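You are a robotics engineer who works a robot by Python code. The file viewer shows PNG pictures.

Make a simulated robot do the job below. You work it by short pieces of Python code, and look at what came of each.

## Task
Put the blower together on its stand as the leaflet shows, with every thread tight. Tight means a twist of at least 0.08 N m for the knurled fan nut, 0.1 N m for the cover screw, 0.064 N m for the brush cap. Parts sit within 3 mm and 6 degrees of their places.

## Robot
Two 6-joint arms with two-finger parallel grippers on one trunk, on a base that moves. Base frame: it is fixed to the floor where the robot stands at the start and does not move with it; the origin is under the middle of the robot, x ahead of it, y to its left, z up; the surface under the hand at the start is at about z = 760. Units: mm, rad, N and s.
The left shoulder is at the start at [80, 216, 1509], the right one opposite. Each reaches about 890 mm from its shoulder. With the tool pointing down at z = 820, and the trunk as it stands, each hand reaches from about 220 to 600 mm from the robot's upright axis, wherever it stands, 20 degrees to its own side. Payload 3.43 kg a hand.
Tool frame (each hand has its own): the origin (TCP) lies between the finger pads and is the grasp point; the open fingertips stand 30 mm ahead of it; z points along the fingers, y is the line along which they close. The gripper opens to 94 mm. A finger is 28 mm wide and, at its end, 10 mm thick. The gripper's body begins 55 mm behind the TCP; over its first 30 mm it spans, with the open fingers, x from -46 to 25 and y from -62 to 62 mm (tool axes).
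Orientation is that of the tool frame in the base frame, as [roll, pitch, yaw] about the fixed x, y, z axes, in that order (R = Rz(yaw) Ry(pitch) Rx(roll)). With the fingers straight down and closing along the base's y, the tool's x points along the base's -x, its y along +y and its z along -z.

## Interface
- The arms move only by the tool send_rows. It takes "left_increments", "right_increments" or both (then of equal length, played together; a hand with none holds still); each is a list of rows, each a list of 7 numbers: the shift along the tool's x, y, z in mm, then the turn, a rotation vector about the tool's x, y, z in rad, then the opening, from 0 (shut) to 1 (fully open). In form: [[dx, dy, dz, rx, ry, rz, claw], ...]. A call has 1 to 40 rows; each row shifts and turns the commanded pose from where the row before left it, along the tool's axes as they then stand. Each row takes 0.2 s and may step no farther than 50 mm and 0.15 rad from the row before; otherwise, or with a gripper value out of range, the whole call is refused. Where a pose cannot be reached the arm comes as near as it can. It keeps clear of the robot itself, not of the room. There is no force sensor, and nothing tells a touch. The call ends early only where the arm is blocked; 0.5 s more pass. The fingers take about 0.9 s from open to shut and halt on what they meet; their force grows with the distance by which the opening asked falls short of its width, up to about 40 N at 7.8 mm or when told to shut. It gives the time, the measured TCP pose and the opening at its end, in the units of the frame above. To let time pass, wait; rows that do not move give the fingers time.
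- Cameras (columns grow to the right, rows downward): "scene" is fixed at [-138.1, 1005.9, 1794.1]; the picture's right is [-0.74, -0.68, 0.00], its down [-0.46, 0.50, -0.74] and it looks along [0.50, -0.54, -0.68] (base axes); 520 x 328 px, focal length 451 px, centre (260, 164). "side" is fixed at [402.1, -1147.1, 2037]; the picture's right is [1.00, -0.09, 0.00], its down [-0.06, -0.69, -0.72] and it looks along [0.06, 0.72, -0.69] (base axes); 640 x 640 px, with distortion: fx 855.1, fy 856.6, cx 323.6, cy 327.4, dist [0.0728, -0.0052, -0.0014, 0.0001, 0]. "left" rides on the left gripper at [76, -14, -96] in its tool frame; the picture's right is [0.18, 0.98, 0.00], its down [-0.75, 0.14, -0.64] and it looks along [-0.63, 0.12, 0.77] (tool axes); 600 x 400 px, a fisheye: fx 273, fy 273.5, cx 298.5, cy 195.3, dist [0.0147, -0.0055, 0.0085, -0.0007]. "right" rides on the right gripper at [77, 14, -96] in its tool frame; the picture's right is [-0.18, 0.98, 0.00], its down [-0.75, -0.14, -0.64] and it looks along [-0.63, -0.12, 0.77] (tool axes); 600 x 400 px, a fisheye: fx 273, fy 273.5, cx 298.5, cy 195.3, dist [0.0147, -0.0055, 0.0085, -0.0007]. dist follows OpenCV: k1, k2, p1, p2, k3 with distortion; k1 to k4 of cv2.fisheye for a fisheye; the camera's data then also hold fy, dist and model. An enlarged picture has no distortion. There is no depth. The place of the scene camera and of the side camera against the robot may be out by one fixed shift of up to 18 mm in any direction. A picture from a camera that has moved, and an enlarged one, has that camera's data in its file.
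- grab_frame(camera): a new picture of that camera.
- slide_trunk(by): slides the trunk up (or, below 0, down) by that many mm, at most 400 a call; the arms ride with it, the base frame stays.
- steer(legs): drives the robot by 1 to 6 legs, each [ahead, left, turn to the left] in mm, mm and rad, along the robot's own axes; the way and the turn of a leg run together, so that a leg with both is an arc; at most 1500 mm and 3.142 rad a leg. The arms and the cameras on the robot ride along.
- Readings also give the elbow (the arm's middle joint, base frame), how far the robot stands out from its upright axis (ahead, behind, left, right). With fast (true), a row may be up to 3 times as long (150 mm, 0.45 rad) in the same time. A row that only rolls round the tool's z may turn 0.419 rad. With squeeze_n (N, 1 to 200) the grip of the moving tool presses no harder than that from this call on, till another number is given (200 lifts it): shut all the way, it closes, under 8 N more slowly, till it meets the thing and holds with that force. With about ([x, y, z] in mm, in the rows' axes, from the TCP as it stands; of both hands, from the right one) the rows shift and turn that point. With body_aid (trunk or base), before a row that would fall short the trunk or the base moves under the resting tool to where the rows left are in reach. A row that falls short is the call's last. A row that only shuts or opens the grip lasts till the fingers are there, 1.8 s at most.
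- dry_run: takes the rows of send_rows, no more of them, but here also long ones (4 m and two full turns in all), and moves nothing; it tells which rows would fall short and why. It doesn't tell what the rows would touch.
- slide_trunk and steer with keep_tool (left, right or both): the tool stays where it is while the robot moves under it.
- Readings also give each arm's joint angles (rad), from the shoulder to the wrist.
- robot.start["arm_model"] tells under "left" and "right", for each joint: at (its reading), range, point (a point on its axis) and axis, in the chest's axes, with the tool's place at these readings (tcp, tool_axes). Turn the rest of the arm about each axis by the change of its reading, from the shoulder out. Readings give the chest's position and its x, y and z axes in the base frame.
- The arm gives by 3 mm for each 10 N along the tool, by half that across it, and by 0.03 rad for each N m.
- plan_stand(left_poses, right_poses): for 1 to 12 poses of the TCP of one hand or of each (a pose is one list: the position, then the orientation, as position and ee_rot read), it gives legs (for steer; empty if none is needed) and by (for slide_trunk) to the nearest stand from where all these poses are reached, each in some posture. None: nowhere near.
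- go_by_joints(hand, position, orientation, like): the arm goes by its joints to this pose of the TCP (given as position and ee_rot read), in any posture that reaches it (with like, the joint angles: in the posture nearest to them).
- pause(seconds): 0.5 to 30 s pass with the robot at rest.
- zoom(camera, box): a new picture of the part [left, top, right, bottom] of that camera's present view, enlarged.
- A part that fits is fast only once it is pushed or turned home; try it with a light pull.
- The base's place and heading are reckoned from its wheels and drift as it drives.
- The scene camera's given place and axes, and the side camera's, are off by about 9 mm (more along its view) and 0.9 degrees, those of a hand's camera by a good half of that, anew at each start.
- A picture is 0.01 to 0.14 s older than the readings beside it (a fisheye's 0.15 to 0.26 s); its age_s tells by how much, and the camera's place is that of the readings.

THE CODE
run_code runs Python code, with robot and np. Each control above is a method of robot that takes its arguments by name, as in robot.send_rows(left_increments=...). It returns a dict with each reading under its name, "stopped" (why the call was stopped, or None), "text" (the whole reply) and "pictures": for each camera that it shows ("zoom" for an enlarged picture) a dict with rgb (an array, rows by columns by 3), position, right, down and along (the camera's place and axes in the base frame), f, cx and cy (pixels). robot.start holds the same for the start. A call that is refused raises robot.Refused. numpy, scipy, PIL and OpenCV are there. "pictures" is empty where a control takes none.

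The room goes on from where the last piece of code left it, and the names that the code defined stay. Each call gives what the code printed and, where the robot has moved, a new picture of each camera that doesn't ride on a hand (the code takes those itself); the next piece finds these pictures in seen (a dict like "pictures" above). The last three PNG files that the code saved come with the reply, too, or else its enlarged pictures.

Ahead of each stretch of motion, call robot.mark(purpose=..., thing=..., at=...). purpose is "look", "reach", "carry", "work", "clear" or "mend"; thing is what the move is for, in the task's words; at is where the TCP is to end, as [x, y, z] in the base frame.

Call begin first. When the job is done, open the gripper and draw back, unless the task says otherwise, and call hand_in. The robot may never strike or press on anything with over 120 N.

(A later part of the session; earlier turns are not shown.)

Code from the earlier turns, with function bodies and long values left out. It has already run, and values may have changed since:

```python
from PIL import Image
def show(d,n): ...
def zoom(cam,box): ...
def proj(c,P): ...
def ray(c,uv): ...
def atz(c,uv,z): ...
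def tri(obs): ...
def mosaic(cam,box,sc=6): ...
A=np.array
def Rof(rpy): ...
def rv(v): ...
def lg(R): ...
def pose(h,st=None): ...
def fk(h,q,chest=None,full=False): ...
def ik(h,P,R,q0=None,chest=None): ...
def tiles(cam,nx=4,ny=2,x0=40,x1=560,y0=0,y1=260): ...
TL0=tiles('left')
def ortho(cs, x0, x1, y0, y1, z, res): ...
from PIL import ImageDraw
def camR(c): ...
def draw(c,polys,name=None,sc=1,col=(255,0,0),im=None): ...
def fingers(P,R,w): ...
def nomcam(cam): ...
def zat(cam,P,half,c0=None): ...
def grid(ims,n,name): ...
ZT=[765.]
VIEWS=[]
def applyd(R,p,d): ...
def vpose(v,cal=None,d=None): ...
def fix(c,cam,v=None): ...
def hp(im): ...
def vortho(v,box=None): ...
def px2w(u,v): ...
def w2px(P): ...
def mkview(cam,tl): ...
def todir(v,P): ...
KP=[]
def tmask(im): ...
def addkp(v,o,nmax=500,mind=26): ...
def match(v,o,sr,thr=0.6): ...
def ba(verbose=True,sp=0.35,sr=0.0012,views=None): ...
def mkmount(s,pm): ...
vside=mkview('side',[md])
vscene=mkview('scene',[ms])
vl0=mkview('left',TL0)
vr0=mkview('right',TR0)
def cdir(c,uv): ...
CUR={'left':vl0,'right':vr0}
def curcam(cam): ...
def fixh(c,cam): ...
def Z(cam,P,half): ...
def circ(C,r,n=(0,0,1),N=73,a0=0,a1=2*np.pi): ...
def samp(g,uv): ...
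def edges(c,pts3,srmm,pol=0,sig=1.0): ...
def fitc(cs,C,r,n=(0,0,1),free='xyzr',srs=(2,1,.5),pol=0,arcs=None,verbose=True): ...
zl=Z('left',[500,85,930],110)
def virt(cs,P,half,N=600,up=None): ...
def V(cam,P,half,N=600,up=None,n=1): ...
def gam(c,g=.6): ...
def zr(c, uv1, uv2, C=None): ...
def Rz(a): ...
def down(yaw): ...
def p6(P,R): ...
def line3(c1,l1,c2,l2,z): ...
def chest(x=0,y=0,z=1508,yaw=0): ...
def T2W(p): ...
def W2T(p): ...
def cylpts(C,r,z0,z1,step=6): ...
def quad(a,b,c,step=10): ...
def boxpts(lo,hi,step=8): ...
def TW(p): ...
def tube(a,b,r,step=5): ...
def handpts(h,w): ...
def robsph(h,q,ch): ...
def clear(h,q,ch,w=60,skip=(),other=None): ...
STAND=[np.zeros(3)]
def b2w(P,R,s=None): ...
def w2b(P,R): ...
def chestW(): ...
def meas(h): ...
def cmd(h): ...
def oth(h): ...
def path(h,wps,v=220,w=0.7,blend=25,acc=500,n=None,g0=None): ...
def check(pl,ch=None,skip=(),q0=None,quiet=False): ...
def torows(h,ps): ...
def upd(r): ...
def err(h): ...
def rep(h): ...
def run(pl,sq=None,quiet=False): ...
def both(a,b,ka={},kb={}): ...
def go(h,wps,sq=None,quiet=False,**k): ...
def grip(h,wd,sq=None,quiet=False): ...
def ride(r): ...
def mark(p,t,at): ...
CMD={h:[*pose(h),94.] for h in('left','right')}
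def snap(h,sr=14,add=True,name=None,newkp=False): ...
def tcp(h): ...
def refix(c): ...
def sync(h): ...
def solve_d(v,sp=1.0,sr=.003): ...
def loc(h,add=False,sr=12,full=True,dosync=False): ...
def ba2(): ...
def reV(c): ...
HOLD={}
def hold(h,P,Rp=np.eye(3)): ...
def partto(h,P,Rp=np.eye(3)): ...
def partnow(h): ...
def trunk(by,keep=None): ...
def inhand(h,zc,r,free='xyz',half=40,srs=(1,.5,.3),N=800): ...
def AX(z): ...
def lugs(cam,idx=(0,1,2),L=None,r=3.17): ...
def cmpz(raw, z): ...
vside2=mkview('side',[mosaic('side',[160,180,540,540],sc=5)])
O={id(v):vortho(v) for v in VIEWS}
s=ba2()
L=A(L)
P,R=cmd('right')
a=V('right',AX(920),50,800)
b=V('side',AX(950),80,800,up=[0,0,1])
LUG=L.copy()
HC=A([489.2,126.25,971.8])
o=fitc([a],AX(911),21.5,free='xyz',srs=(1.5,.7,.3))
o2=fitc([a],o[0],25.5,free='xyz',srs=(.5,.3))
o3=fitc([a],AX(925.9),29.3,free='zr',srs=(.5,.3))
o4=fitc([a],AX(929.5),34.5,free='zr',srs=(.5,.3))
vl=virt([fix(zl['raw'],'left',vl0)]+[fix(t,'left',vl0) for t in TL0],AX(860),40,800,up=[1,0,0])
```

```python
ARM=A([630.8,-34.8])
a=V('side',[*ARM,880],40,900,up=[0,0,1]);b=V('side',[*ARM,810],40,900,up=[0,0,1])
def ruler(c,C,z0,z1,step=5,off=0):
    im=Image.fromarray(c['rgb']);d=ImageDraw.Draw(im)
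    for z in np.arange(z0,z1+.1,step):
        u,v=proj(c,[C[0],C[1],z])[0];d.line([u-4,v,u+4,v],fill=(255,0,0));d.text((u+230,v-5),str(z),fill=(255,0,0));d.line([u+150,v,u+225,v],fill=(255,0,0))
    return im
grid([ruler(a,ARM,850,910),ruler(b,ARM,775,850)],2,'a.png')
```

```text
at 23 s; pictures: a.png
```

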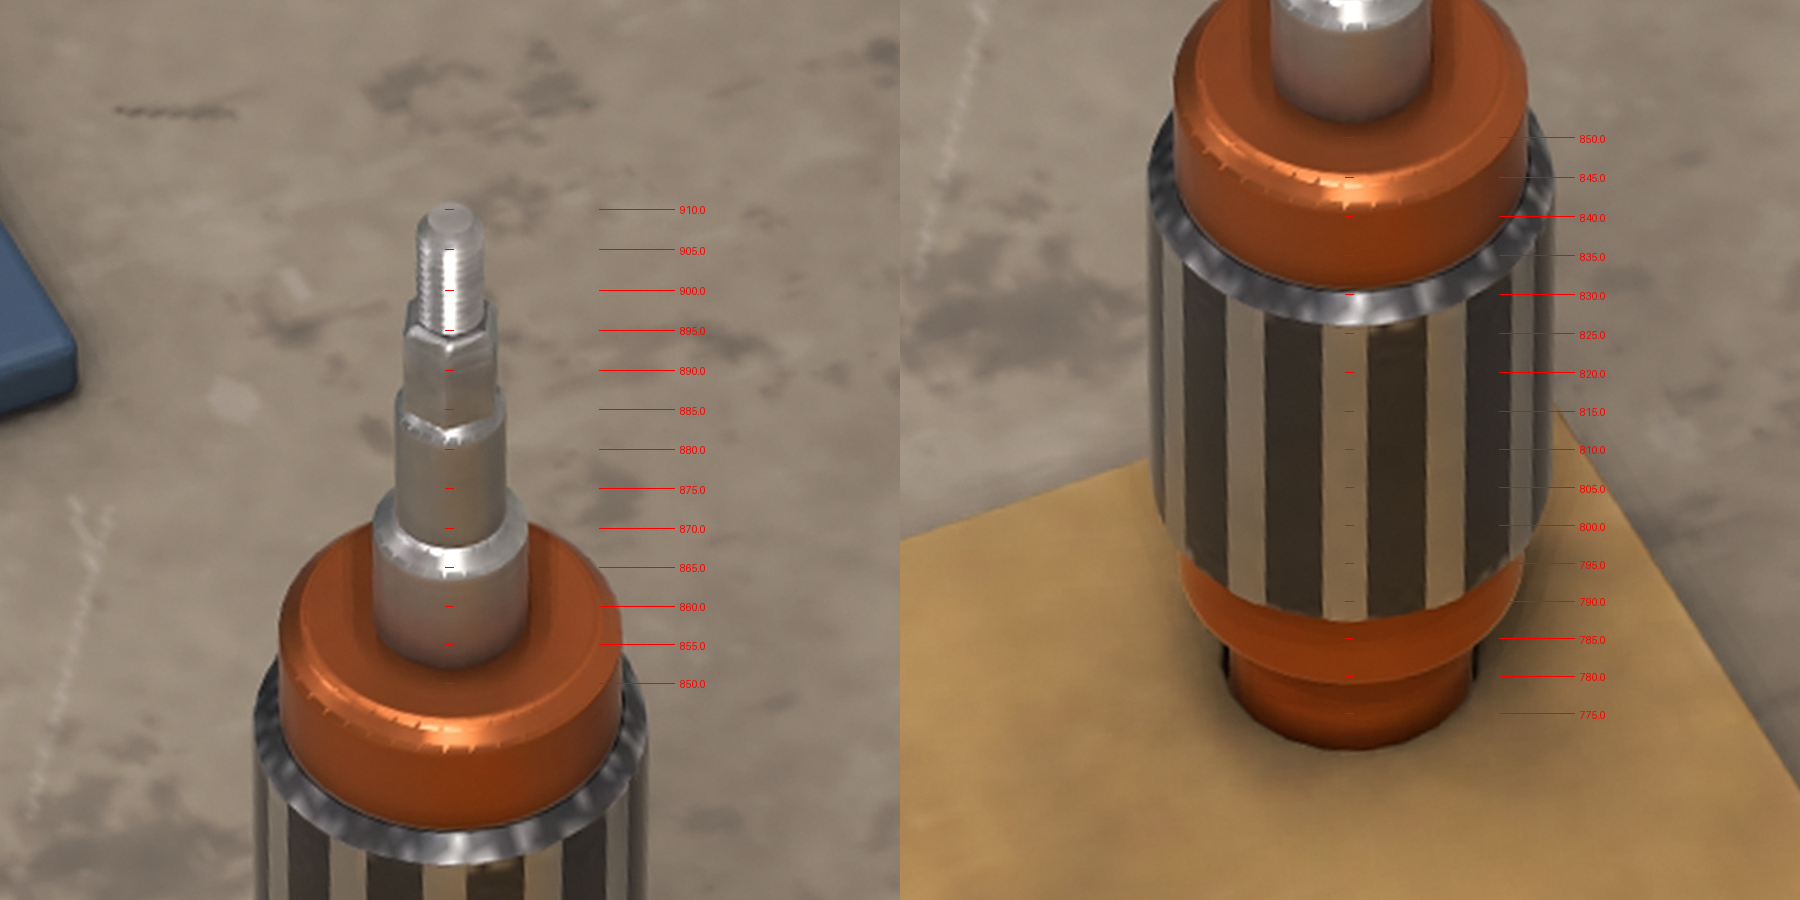

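```python
sync('right');loc('left',dosync=True)
c,o=inhand('left',3.0,19.92,srs=(.7,.4,.3))
p,R=tcp('left');print(R.T@(o[0]-p),HOLD['left'][0])
Pl,Rl=partto('left',AX(988),Rz(-.9));Pl2,_=partto('left',AX(931),Rz(-.9))
pr=path('right',[(AX(1025),None,50),([*ARM,1020],down(.35),32),([*ARM,965],None,30)],blend=18)
pL=path('left',[([470,400,1027],Rz(-.45)@cmd('left')[1],None),(Pl,Rl,None),(Pl2,None,None)],blend=16,v=200)
pl={'left':pL,'right':pr};q,e=check(pl)
for p,R,g in pl['left']: print((p+R@HOLD['left'][0]-HC).round(0),end='')
draw(c,[circ(*o)],'a.png')
```

```text
loc left (85, 0.07, array([0.2 , 0.22, 0.07])) d [-0.53 -0.74  0.13] [-1.4 -0.4 -0.9] tcp [450.41 620.7  992.53] -cmd [-0.2  -0.42 -0.47] [-1.3  0.4  0.2]
C [450.37 620.62 957.18] r 19.92 tilt  res 0.036 inl 95 / 121
  shift [-0.13 -0.57  0.79]
[-0.017  0.074 35.351] [-0.555  0.334 39.143]
left rows 16 ikerr (0.0, 15) margin (0.04, 5) dq 0.14 q [-0.37 -0.09  0.    1.88  0.   -1.79  0.37] {'housing': (19, 14)}
right rows 10 ikerr (0.0, 15) margin (0.12, 5) dq 0.1 q [-0.33  0.31  0.    1.36  0.   -1.67 -0.01] {'housing': (2, 0), 'armature': (28, 9)}
[-38. 485. -17.][-35. 456. -12.][-32. 417.  -6.][-28. 378.  -0.][-25. 339.   6.][-21. 300.  12.][-18. 260.  16.][-15. 221.  16.][-12. 181.  16.][-10. 141.  16.][ -7. 102.  16.][-4. 62. 16.][-2. 22. 16.][ 0. -0. -1.][  0.  -0. -31.][  0.   0. -41.]
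at 23 s; pictures: a.png
```

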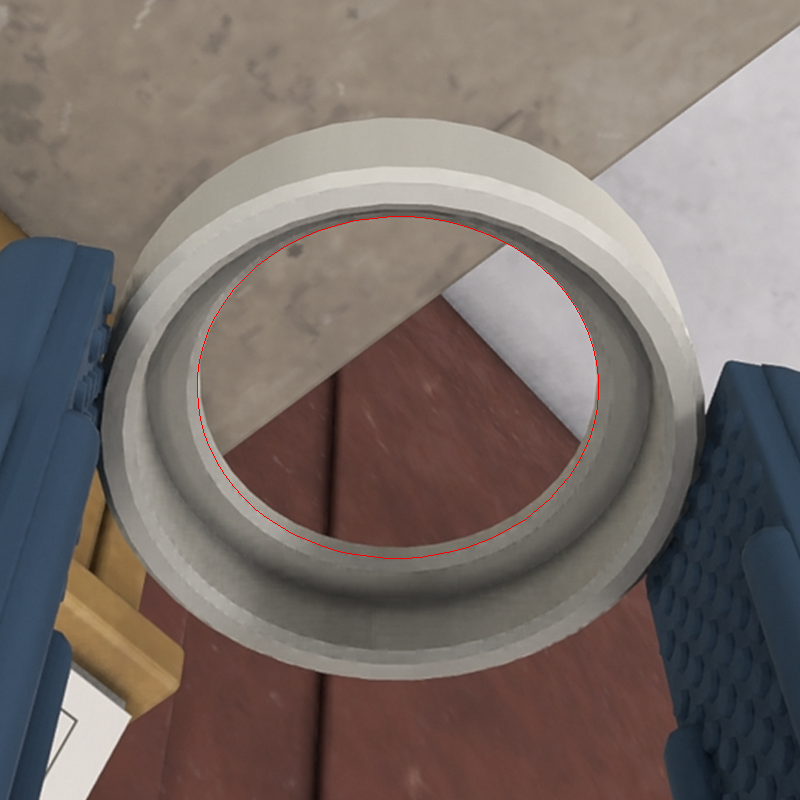

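```python
mark('carry','white ring',Pl2)
run(pl)
loc('left',add=True);loc('right',add=True)
P,R=partnow('left');C=P+R@[0,0,13];cs=[V('left',C,38,800),V('side',C,38,800,up=[0,0,1]),V('scene',C,38,800,up=[0,0,1])]
o=fitc(cs[:2],C,26,R[:,2],srs=(.7,.4,.2));o2=fitc(cs[:2],o[0],28.1,R[:,2],srs=(.5,.3,.2));print(C,R[:,2])
lugs('left',(1,2));lugs('side')
grid([draw(c,[circ(*o),circ(*o2),circ(AX(925.7),29.3)]) for c in cs[:2]],2,'a.png')
```

```text
left t 26.3 pos [489.2 125.9 966.9] err [ 0.5 -0.1 -3.2] [ 7.  0. -5.] w 56.5 q [-0.38 -0.09  0.    1.87 -0.   -1.78  0.37] chest z 1508.2
right t 26.3 pos [630.1 -36.5 965.3] err [-0.7 -1.7  0.3] [-0. -1.  4.] w 30.4 q [-0.33  0.3   0.    1.38  0.   -1.68 -0.02] chest z 1508.2
loc left (244, 0.14, array([0.03, 0.03, 0.02])) d [ 0.83 -0.36  0.15] [ 0.8  2.4 -0.5] tcp [489.37 126.35 967.69] -cmd [ 0.65  0.35 -2.46] [ 7.3  2.1 -5. ]
loc right (229, 0.11, array([0.04, 0.04, 0.02])) d [-0.29  0.62 -0.22] [ 0.9 -0.9  0.8] tcp [628.93 -35.77 966.09] -cmd [-1.87 -0.97  1.09] [ 0.4 -1.1  5.1]
C [ 448.91  117.25 1004.16] r 12.91 tilt  res 0.044 inl 79 / 242
C [ 437.79   96.86 1006.13] r 48.78 tilt  res 0.0 inl 3 / 242
[489.798 126.792 941.545] [ 0.002 -0.007  1.   ]
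lugs left [[-0.11, -0.03], [-0.16, 0.07]]
lugs side [[0.0, 0.0], [0.04, 0.08], [0.0, 0.0]]
at 26 s; pictures: scene, side, a.png
```

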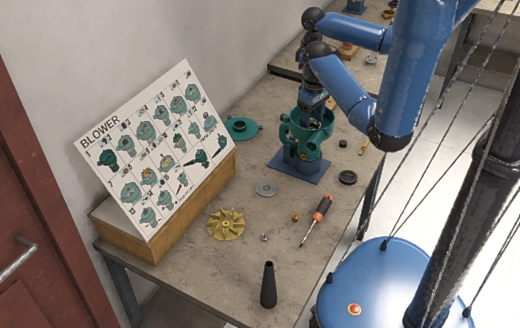

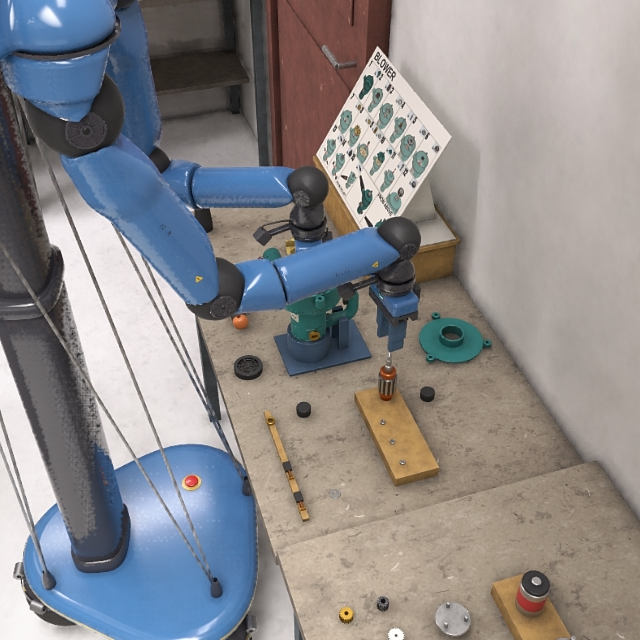

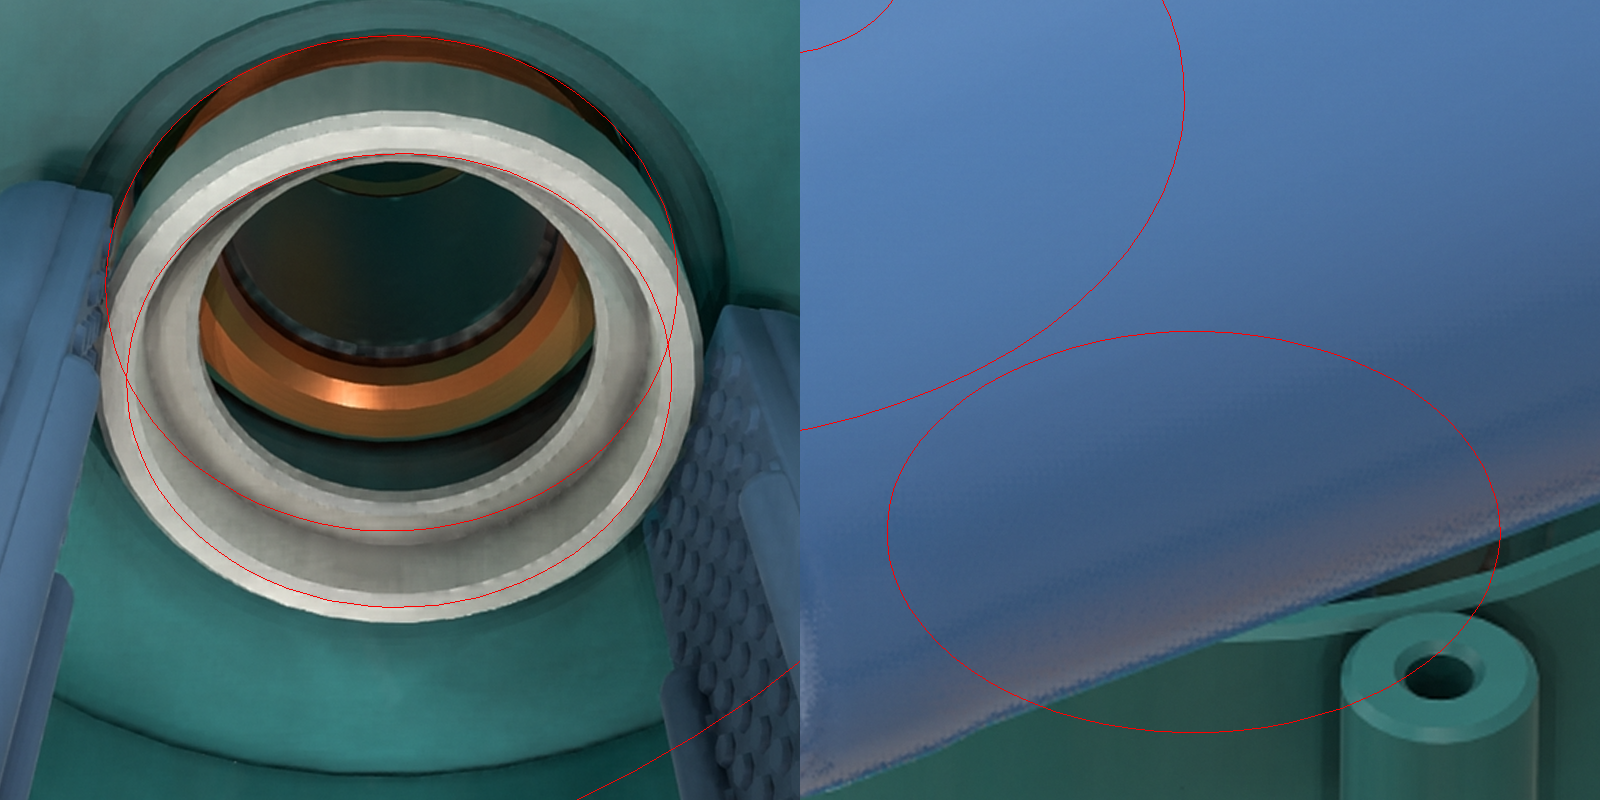

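```python
vg=[v for v in VIEWS if v.get('name')=='11.5' and v['cam']=='left'][0]
pg,Rg=b2w(vg['pt']+vg['d'][:3],rv(vg['d'][3:])@vg['Rt'],STAND[1]);print(pg,pg[2]-ZT[0])
cg=virt([fix(t,'left',vg) for t in vg['tiles']],[450.4,621.3,770],38,800)
o=fitc([cg],[450.4,621.3,ZT[0]+3.0],19.92,free='xy',srs=(.7,.4,.2),pol=1);print(Rg.T@(o[0]-pg))
for r_ in(25.2,26,28,28.8): o2=fitc([cg],[*o[0][:2],772],r_,free='zr',srs=(.4,.3,.2))
c=cs[0];o3=fitc([c],C-R[:,2]*10,19.92,R[:,2],free='xy',srs=(.7,.4,.2),pol=1)
grid([draw(cg,[circ(*o),circ(*o2)]),draw(c,[circ(*o3)])],2,'a.png')
```

```text
[450.58  621.178 798.306] 39.34423323712474
C [450.75 621.55 761.96] r 19.92 tilt  res 0.055 inl 99 / 121
[-0.476  0.184 36.343]
C [450.75 621.55 771.03] r 24.95 tilt  res 0.037 inl 108 / 121
C [450.75 621.55 772.2 ] r 26.01 tilt  res 0.037 inl 91 / 121
C [450.75 621.55 772.23] r 28.04 tilt  res 0.059 inl 87 / 121
C [450.75 621.55 771.11] r 29.01 tilt  res 0.046 inl 88 / 121
C [489.71 126.68 931.55] r 19.92 tilt  res 0.079 inl 115 / 121
at 26 s; pictures: a.png
```

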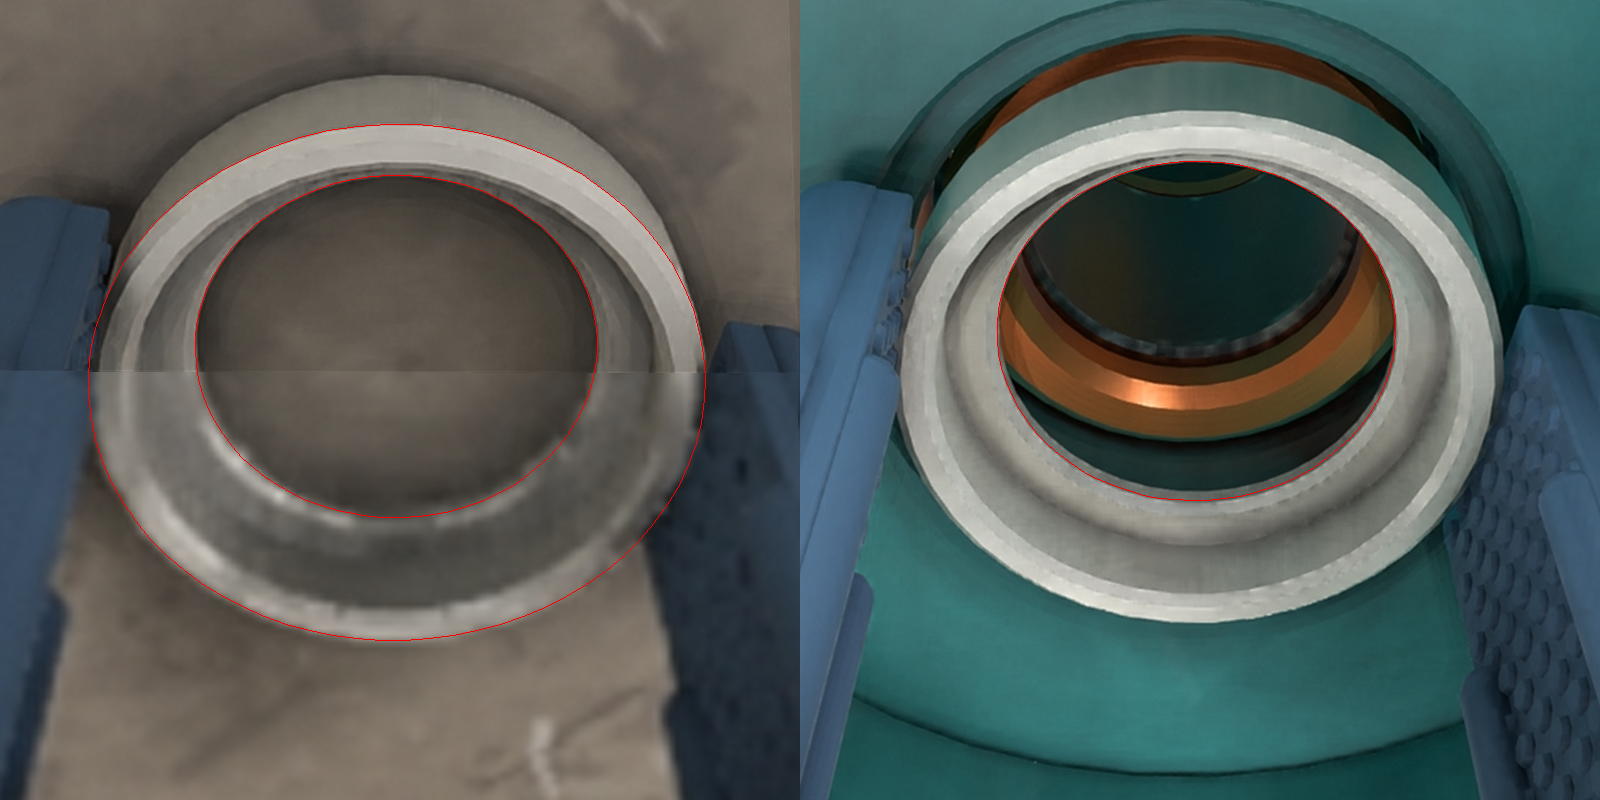

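```python
hold('left',o3[0]-R[:,2]*3,R);sync('left')
P1,R1=partto('left',AX(927.5)-[.1,0,0],Rz(-.9));P2,_=partto('left',AX(921.7)-[.1,0,0],Rz(-.9))
run({'left':[(P1,R1,52),(P1-[0,0,1.5],R1,52),(P1-[0,0,4],R1,52),(P2,R1,52)]})
loc('left');c,o=inhand('left',3,19.92,free='xy',srs=(.7,.4,.2));print(partnow('left')[0])
draw(c,[circ(*o)],'a.png')
```

```text
hold left [-0.49  0.14 39.14] [ 0.002 -0.002 -1.   ]
left t 27.2 pos [487.6 125.3 960. ] err [-1.1 -0.9 -0.8] [ 3. -5.  3.] w 56.5 q [-0.38 -0.1   0.    1.87 -0.   -1.76  0.38] chest z 1508.3
loc left (227, 0.17, array([0.03, 0.04, 0.02])) d [-1.14 -0.61  0.76] [ 0.7  0.9 -0.5] tcp [487.23 126.61 963.65] -cmd [-1.46  0.42  2.81] [ 1.2 -5.2  3.9]
C [487.87 126.79 927.51] r 19.92 tilt  res 0.095 inl 82 / 121
  shift [0.04 0.08 0.  ]
[487.846 126.713 924.509]
at 27 s; pictures: scene, side, a.png
```

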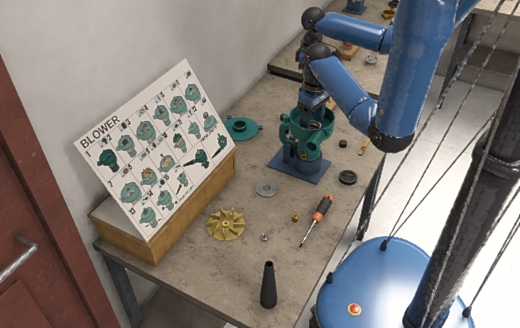

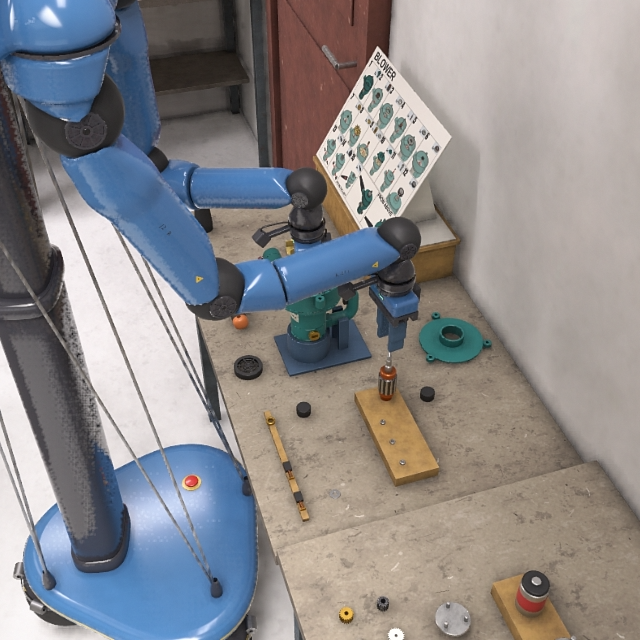

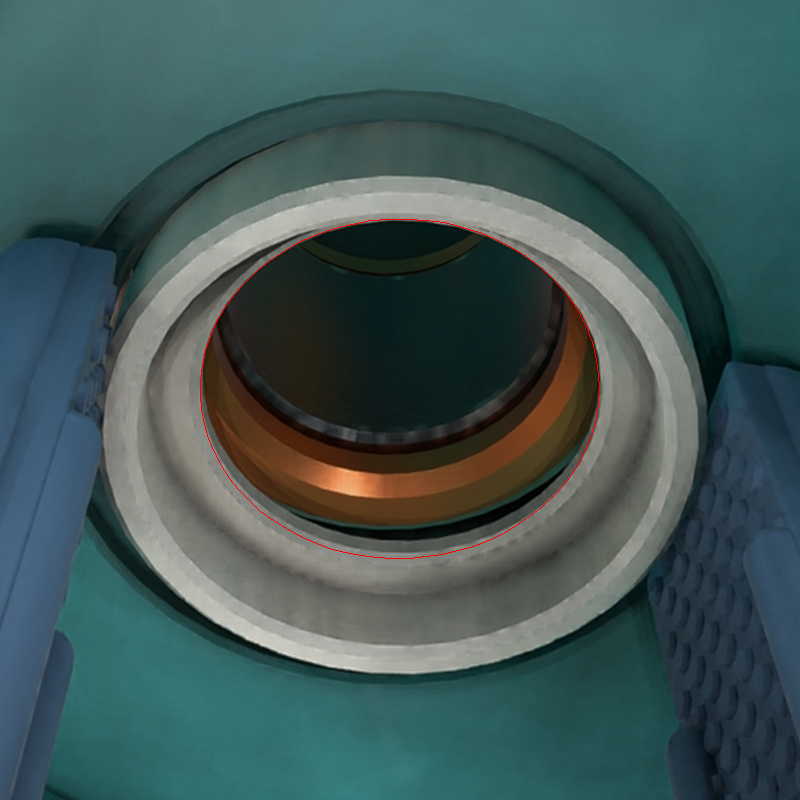

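```python
LOG=[]
P,R=cmd('left')
run({'left':[(P+[.6,-.2,.6],R,52),(P+[1.2,-.35,.6],R,52),(P+[1.2,-.35,.2],R,52)]})
loc('left');c,o=inhand('left',13.1,26,free='xyzab',srs=(1,.7,.4,.2));print(partnow('left')[0],o[2])
draw(c,[circ(*o)],'a.png')
```

```text
left t 28.1 pos [487.9 125.3 959.7] err [-2.  -0.6 -1.3] [ 3. -7.  3.] w 56.5 q [-0.38 -0.1   0.    1.86 -0.   -1.76  0.38] chest z 1507.2
loc left (234, 0.17, array([0.03, 0.04, 0.02])) d [-0.97 -0.95 -0.14] [2.4 1.5 0.4] tcp [487.74 126.2  962.47] -cmd [-2.15  0.36  1.43] [ 2.4 -4.8  4.6]
C [488.26 126.29 936.17] r 26.0 tilt [-0.005 -0.008] res 0.054 inl 57 / 121
  shift [-0.01 -0.04 -0.26]
[488.335 126.361 923.328] [-0.01  -0.011  1.   ]
at 28 s; pictures: scene, side, a.png
```

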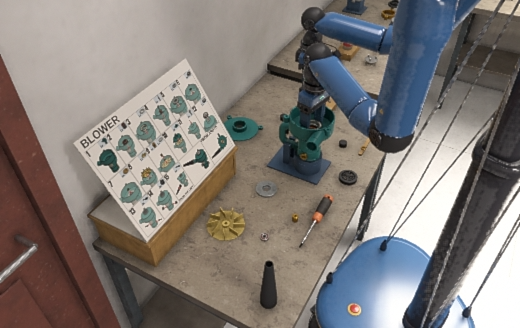

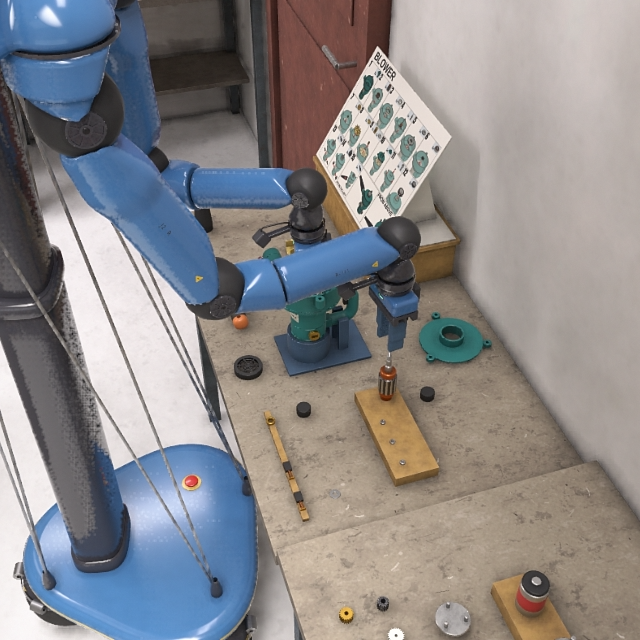

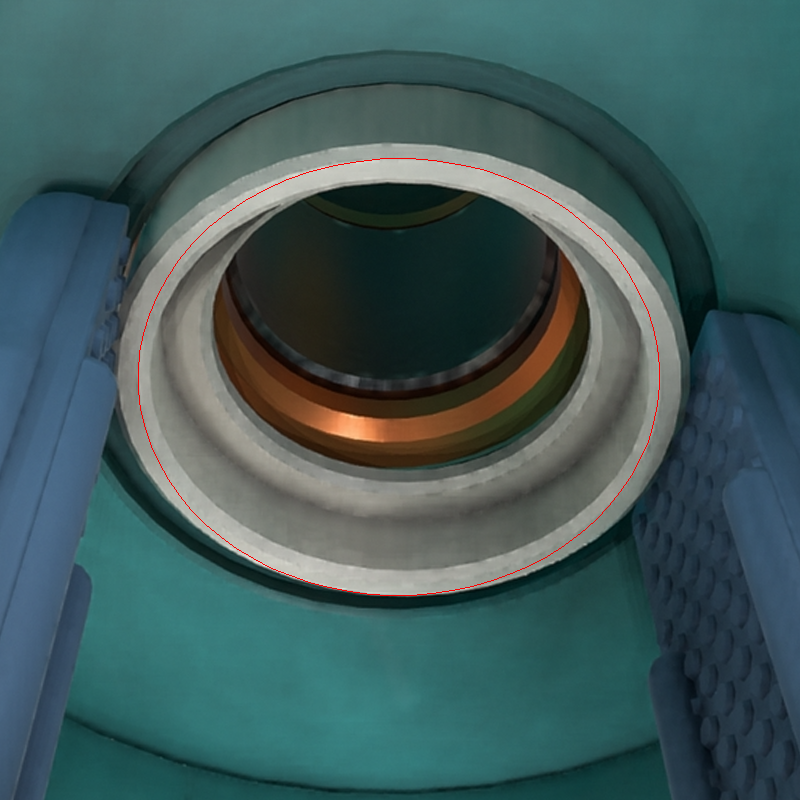

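```python
P,R=partnow('left');Rt_=tcp('left')[1];xh=Rt_[:,0]
best=[]
for t in(0.04,0.07,0.1,0.13):
    n=A([0,0,1.])-t*xh;o=fitc([c],P+[0,0,13.1],26,n,free='xyzab',srs=(1,.6,.4,.2));print(o[2]);best.append(o)
o=best[1];n=o[2]/np.linalg.norm(o[2])
s_=V('scene',AX(935),50,800,up=[0,0,1])
grid([draw(c,[circ(*o),circ(o[0]-n*12.1,29,n),circ(AX(925.7),29.3)]),s_],2,'a.png')
```

```text
C [488.2  126.27 936.23] r 26.0 tilt [-0.049 -0.017] res 0.057 inl 57 / 121
[-0.009 -0.017  1.002]
C [488.99 126.44 936.26] r 26.0 tilt [ 0.037 -0.007] res 0.05 inl 92 / 121
[ 0.107 -0.006  0.998]
C [488.68 126.25 935.68] r 26.0 tilt [0.044 0.014] res 0.059 inl 75 / 121
[0.144 0.014 0.996]
C [490.06 127.17 933.29] r 26.0 tilt [-0.008 -0.014] res 0.05 inl 86 / 121
[ 0.122 -0.013  1.001]
at 28 s; pictures: a.png
```

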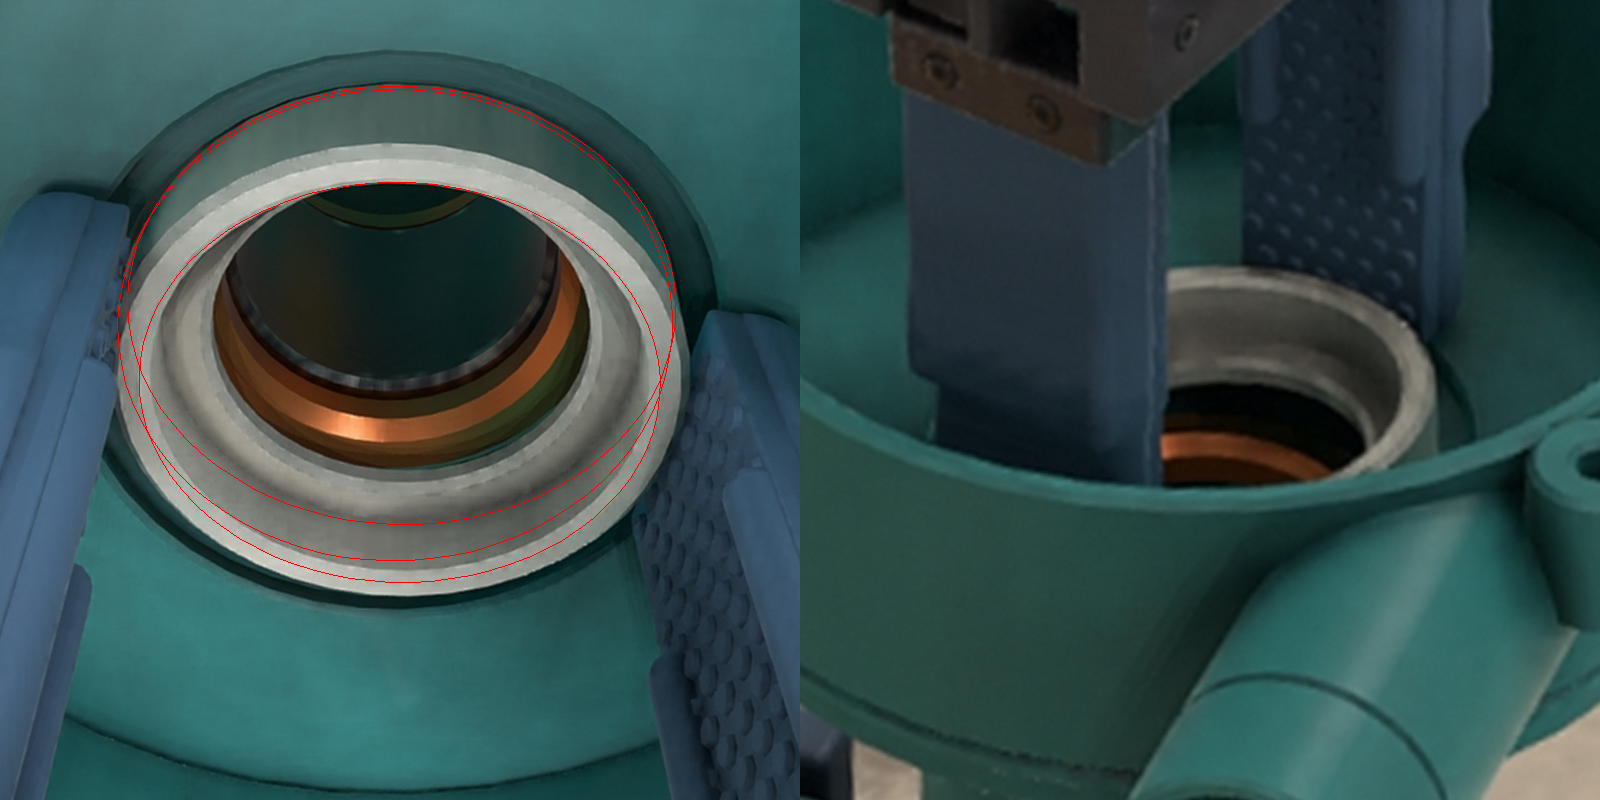

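```python
Rp=rv(np.cross([0,0,1],n))@Rz(-.9)
hold('left',o[0]-n*13.1,Rp)
def blendsync(h,a=.5,ar=None):
    ar=a if ar is None else ar
    P,R=tcp(h);Pc,Rc=cmd(h);CMD[h]=[*w2b(Pc+a*(P-Pc),rv(ar*lg(R@Rc.T))@Rc),CMD[h][2]]
P,R=cmd('left');Pa,Ra=tcp('left')
CMD['left']=[*w2b(A([Pa[0]+.6,Pa[1],P[2]+.5]),Ra),52]
P1,R1=partto('left',AX(927.6)-[.1,0,0],Rz(-.9))
mark('mend','white ring',P1)
go('left',[(cmd('left')[0]+[0,0,4],None,None),(P1,R1,None)],v=20,blend=1,w=.25)
def ringfit():
    P,R=partnow('left');c=V('left',P+R@[0,0,10],38,800);o=fitc([c],P+R@[0,0,13.1],26,R[:,2],free='xyzab',srs=(.6,.4,.2));n=o[2]/np.linalg.norm(o[2])
    print('bottom',(o[0]-n*13.1-AX(0)).round(2),'n',n.round(3),'pred',(P-AX(0)).round(2),R[:,2]);draw(c,[circ(*o),circ(AX(925.7),29.3)],'a.png');return o
loc('left');o=ringfit()
```

```text
hold left [ 0.25  0.31 39.23] [-0.109 -0.006 -0.994]
left t 29.3 pos [484.8 125.9 966.1] err [-0.3 -0.3 -0.5] [-5. -2. -1.] w 56.5 q [-0.4  -0.17  0.    1.94 -0.03 -1.66  0.4 ] chest z 1507.8
loc left (189, 0.13, array([0.06, 0.04, 0.02])) d [-0.21 -1.06  0.15] [ 3.3 20.6 -1. ] tcp [484.32 125.83 965.97] -cmd [-0.75 -0.34 -0.66] [-0.4 18.3 -0.3]
C [488.09 125.96 939.77] r 26.0 tilt [-0.001 -0.001] res 0.04 inl 93 / 121
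bottom [ -1.33  -0.28 926.67] n [ 0.017 -0.001  1.   ] pred [ -1.57  -0.36 926.87] [0.018 0.    1.   ]
at 29 s; pictures: scene, side, a.png
```

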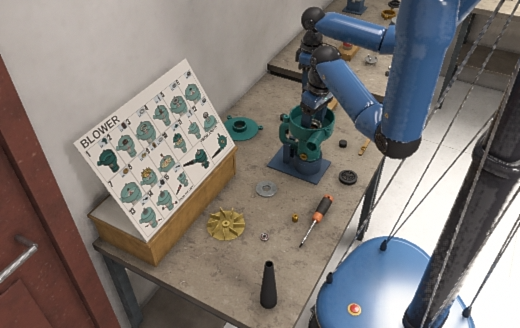

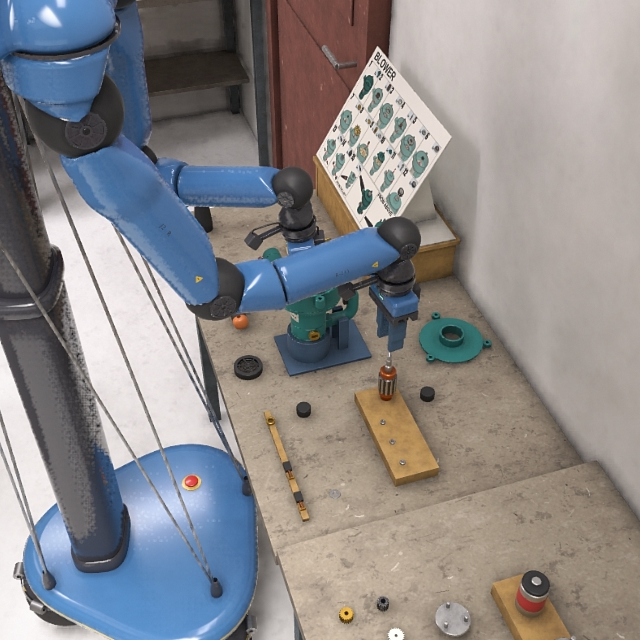

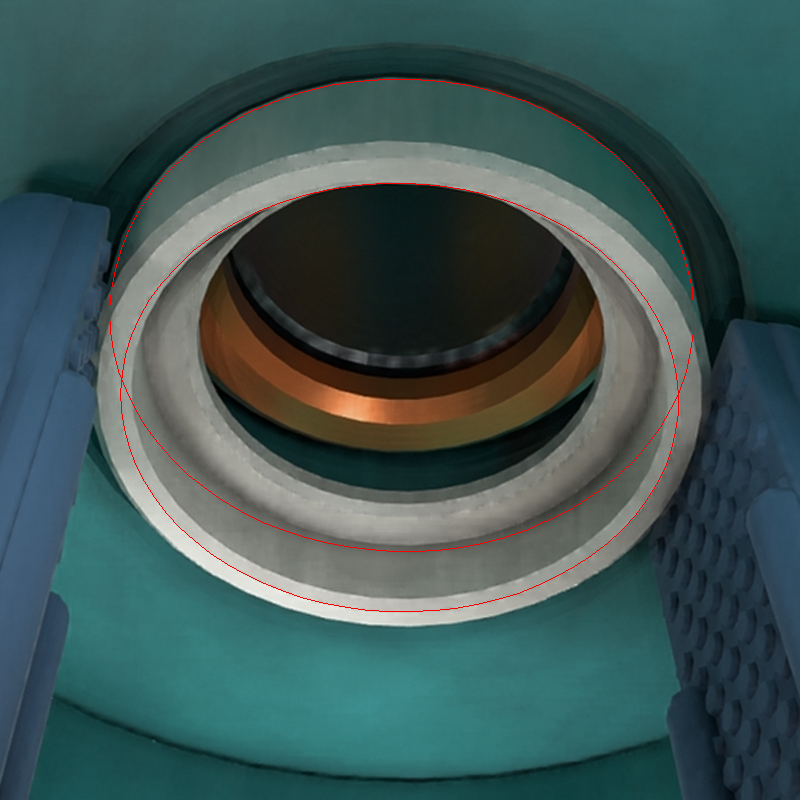

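```python
r=robot.pause(seconds=.5);upd(r);rep('left')
v=loc('left');print(b2w(v['pt'],v['Rt'])[0],v['tiles'][0]['age_s']);o=ringfit()
```

```text
left t 29.8 pos [485.  125.7 966.1] err [-0.1 -0.5 -0.5] [-5. -2. -1.] w 56.5 q [-0.4  -0.17  0.    1.94 -0.03 -1.66  0.4 ] chest z 1507.8
loc left (216, 0.16, array([0.03, 0.04, 0.02])) d [-0.91 -0.84  0.09] [-2.2 -0.3 -1.2] tcp [483.82 125.95 965.91] -cmd [-1.25 -0.22 -0.72] [-6.1 -2.6 -0.4]
[484.728 126.79  965.819] 0.21
C [487.82 125.84 940.11] r 26.0 tilt [ 0.003 -0.001] res 0.043 inl 96 / 121
bottom [ -1.39  -0.48 927.01] n [0.    0.006 1.   ] pred [ -1.25  -0.46 926.89] [-0.003  0.006  1.   ]
at 30 s; pictures: scene, side, a.png
```

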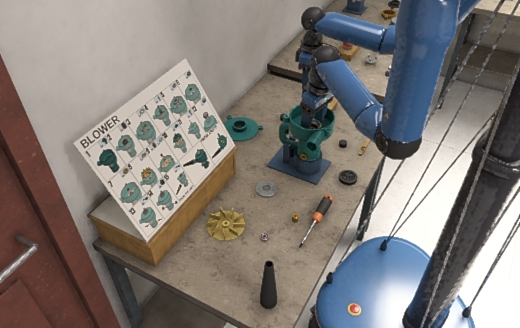

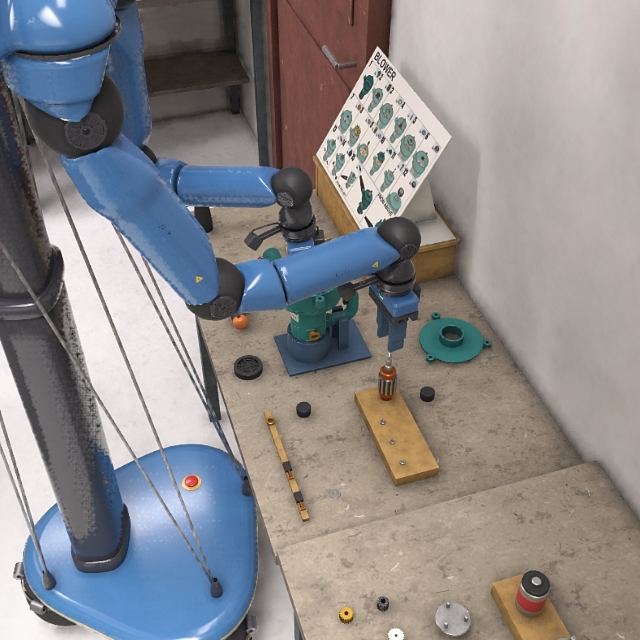

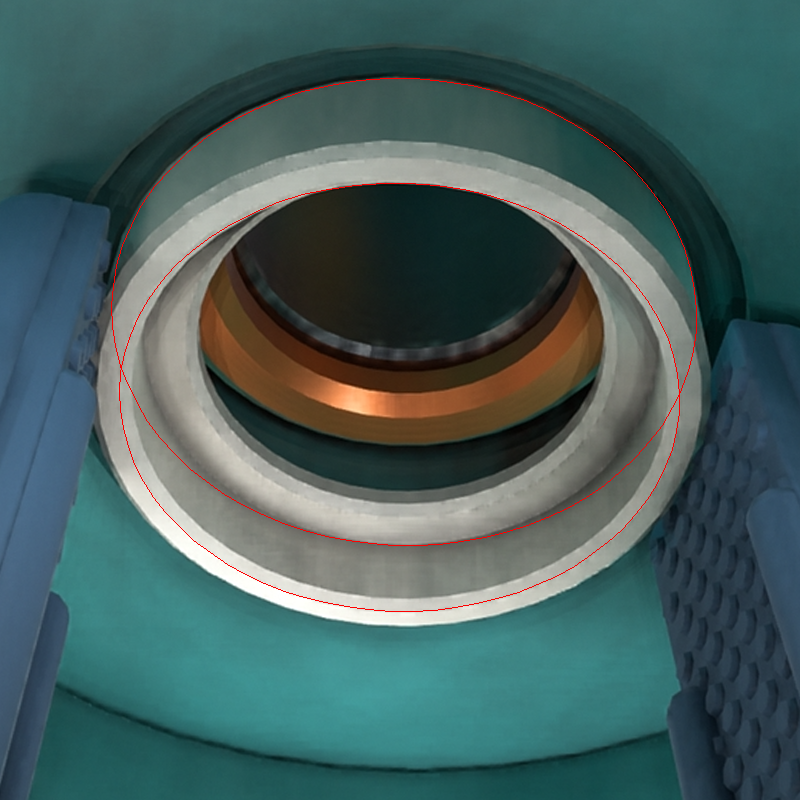

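```python
s=open('motion.py').read()
s=s.replace("def run(pl,sq=None,quiet=False):\n    N=max(len(v) for v in pl.values());","def run(pl,sq=None,quiet=False,settle=2):\n    N=max(len(v) for v in pl.values())+settle;")
s=s.replace("def go(h,wps,sq=None,quiet=False,**k): return run({h:path(h,wps,**k)},sq,quiet)","def go(h,wps,sq=None,quiet=False,settle=2,**k): return run({h:path(h,wps,**k)},sq,quiet,settle)")
open('motion.py','w').write(s);exec(s[s.index('def run('):s.index('def ride(')])
def nudge(h,d,n=1,dr=None,**k):
    P,R=cmd(h);dr=np.zeros(3) if dr is None else A(dr,float)
    return run({h:[(P+A(d,float)*(i+1)/n,rv(dr*(i+1)/n)@R,CMD[h][2]) for i in range(n)]},**k)
mark('carry','white ring',cmd('left')[0]+[1.3,.5,-5])
nudge('left',[1.3,.48,0]);loc('left');o=ringfit()
e=o[0]-o[2]*13.1-AX(0)+[.1,0,0]
if np.linalg.norm(e[:2])<.4:
    nudge('left',[-e[0],-e[1],-4.0],4);loc('left');o=ringfit()
```

```text
left t 30.4 pos [487.8 126.7 964.8] err [ 1.5  0.  -1.8] [-5. -2. -1.] w 56.5 q [-0.4  -0.17  0.    1.93 -0.03 -1.66  0.4 ] chest z 1507.8
loc left (231, 0.14, array([0.03, 0.03, 0.02])) d [-0.44  0.08 -0.22] [-1.1 -1.  -0.3] tcp [484.77 126.71 965.56] -cmd [-1.6   0.06 -1.07] [-6.2 -1.9 -0.2]
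C [488.8  126.62 939.7 ] r 26.0 tilt [0.002 0.002] res 0.038 inl 97 / 121
bottom [ -0.4    0.27 926.6 ] n [-0.     0.008  1.   ] pred [ -0.32   0.29 926.54] [-0.002  0.006  1.   ]
at 30 s; pictures: scene, side, a.png
```

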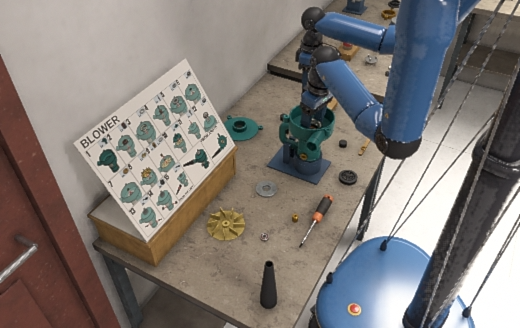

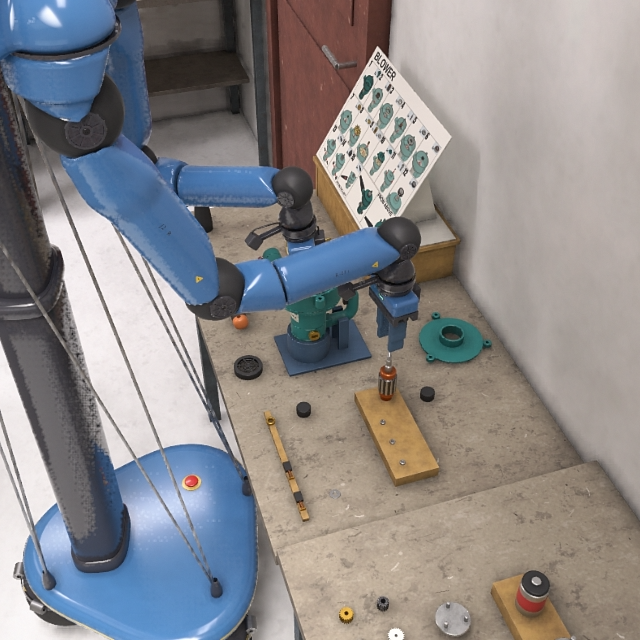

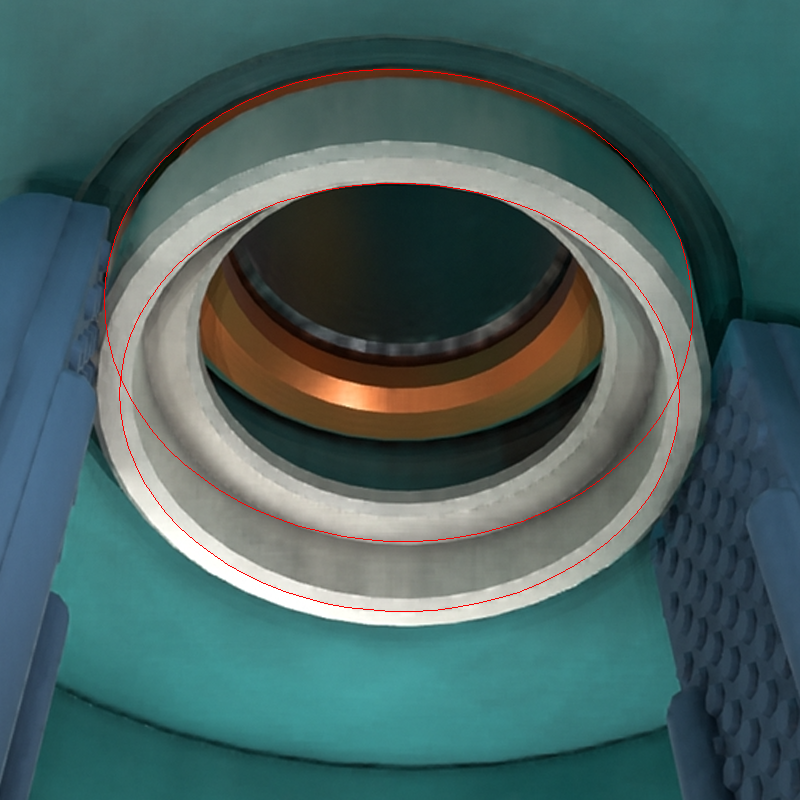

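```python
P,R=cmd('left')
run({'left':[(P+[.35,-.2,-z_],R,52) for z_ in(.4,1.3,2.5,3.7)]});loc('left');o=ringfit()
if abs(o[2][0])<.03 and o[0][2]<937.5:
    P,R=cmd('left');mark('clear','white ring',P)
    run({'left':[(P,R,58),(P,R,63),(P,R,64)]});loc('left')
    a=V('left',AX(925),45,800);show(a,'b.png')
```

```text
left t 31.7 pos [485.5 127.6 962.4] err [-1.2  1.1 -0.5] [-5. -2. -1.] w 56.5 q [-0.4  -0.17  0.    1.92 -0.03 -1.65  0.4 ] chest z 1507.8
loc left (223, 0.14, array([0.03, 0.03, 0.02])) d [-1.21 -0.72  0.41] [ 1.1 -0.3 -0.4] tcp [485.17 126.7  962.84] -cmd [-1.55  0.25 -0.08] [-5.4 -1.9 -0.1]
C [489.22 126.66 936.96] r 26.0 tilt [0.003 0.002] res 0.047 inl 100 / 121
bottom [  0.02   0.31 923.86] n [0.001 0.007 1.   ] pred [  0.07   0.32 923.83] [-0.002  0.005  1.   ]
left t 33.6 pos [485.7 127.6 962.3] err [-1.   1.1 -0.6] [-3. -1. -2.] w 66.7 q [-0.4  -0.16  0.    1.92 -0.04 -1.65  0.4 ] chest z 1507.8
loc left (197, 0.13, array([0.03, 0.03, 0.02])) d [-1.02 -0.96 -0.59] [-1.4 -1.4  0.6] tcp [485.44 126.65 962.88] -cmd [-1.28  0.2  -0.05] [-2.6 -0.4  0.1]
at 34 s; pictures: scene, side, a.png, b.png
```

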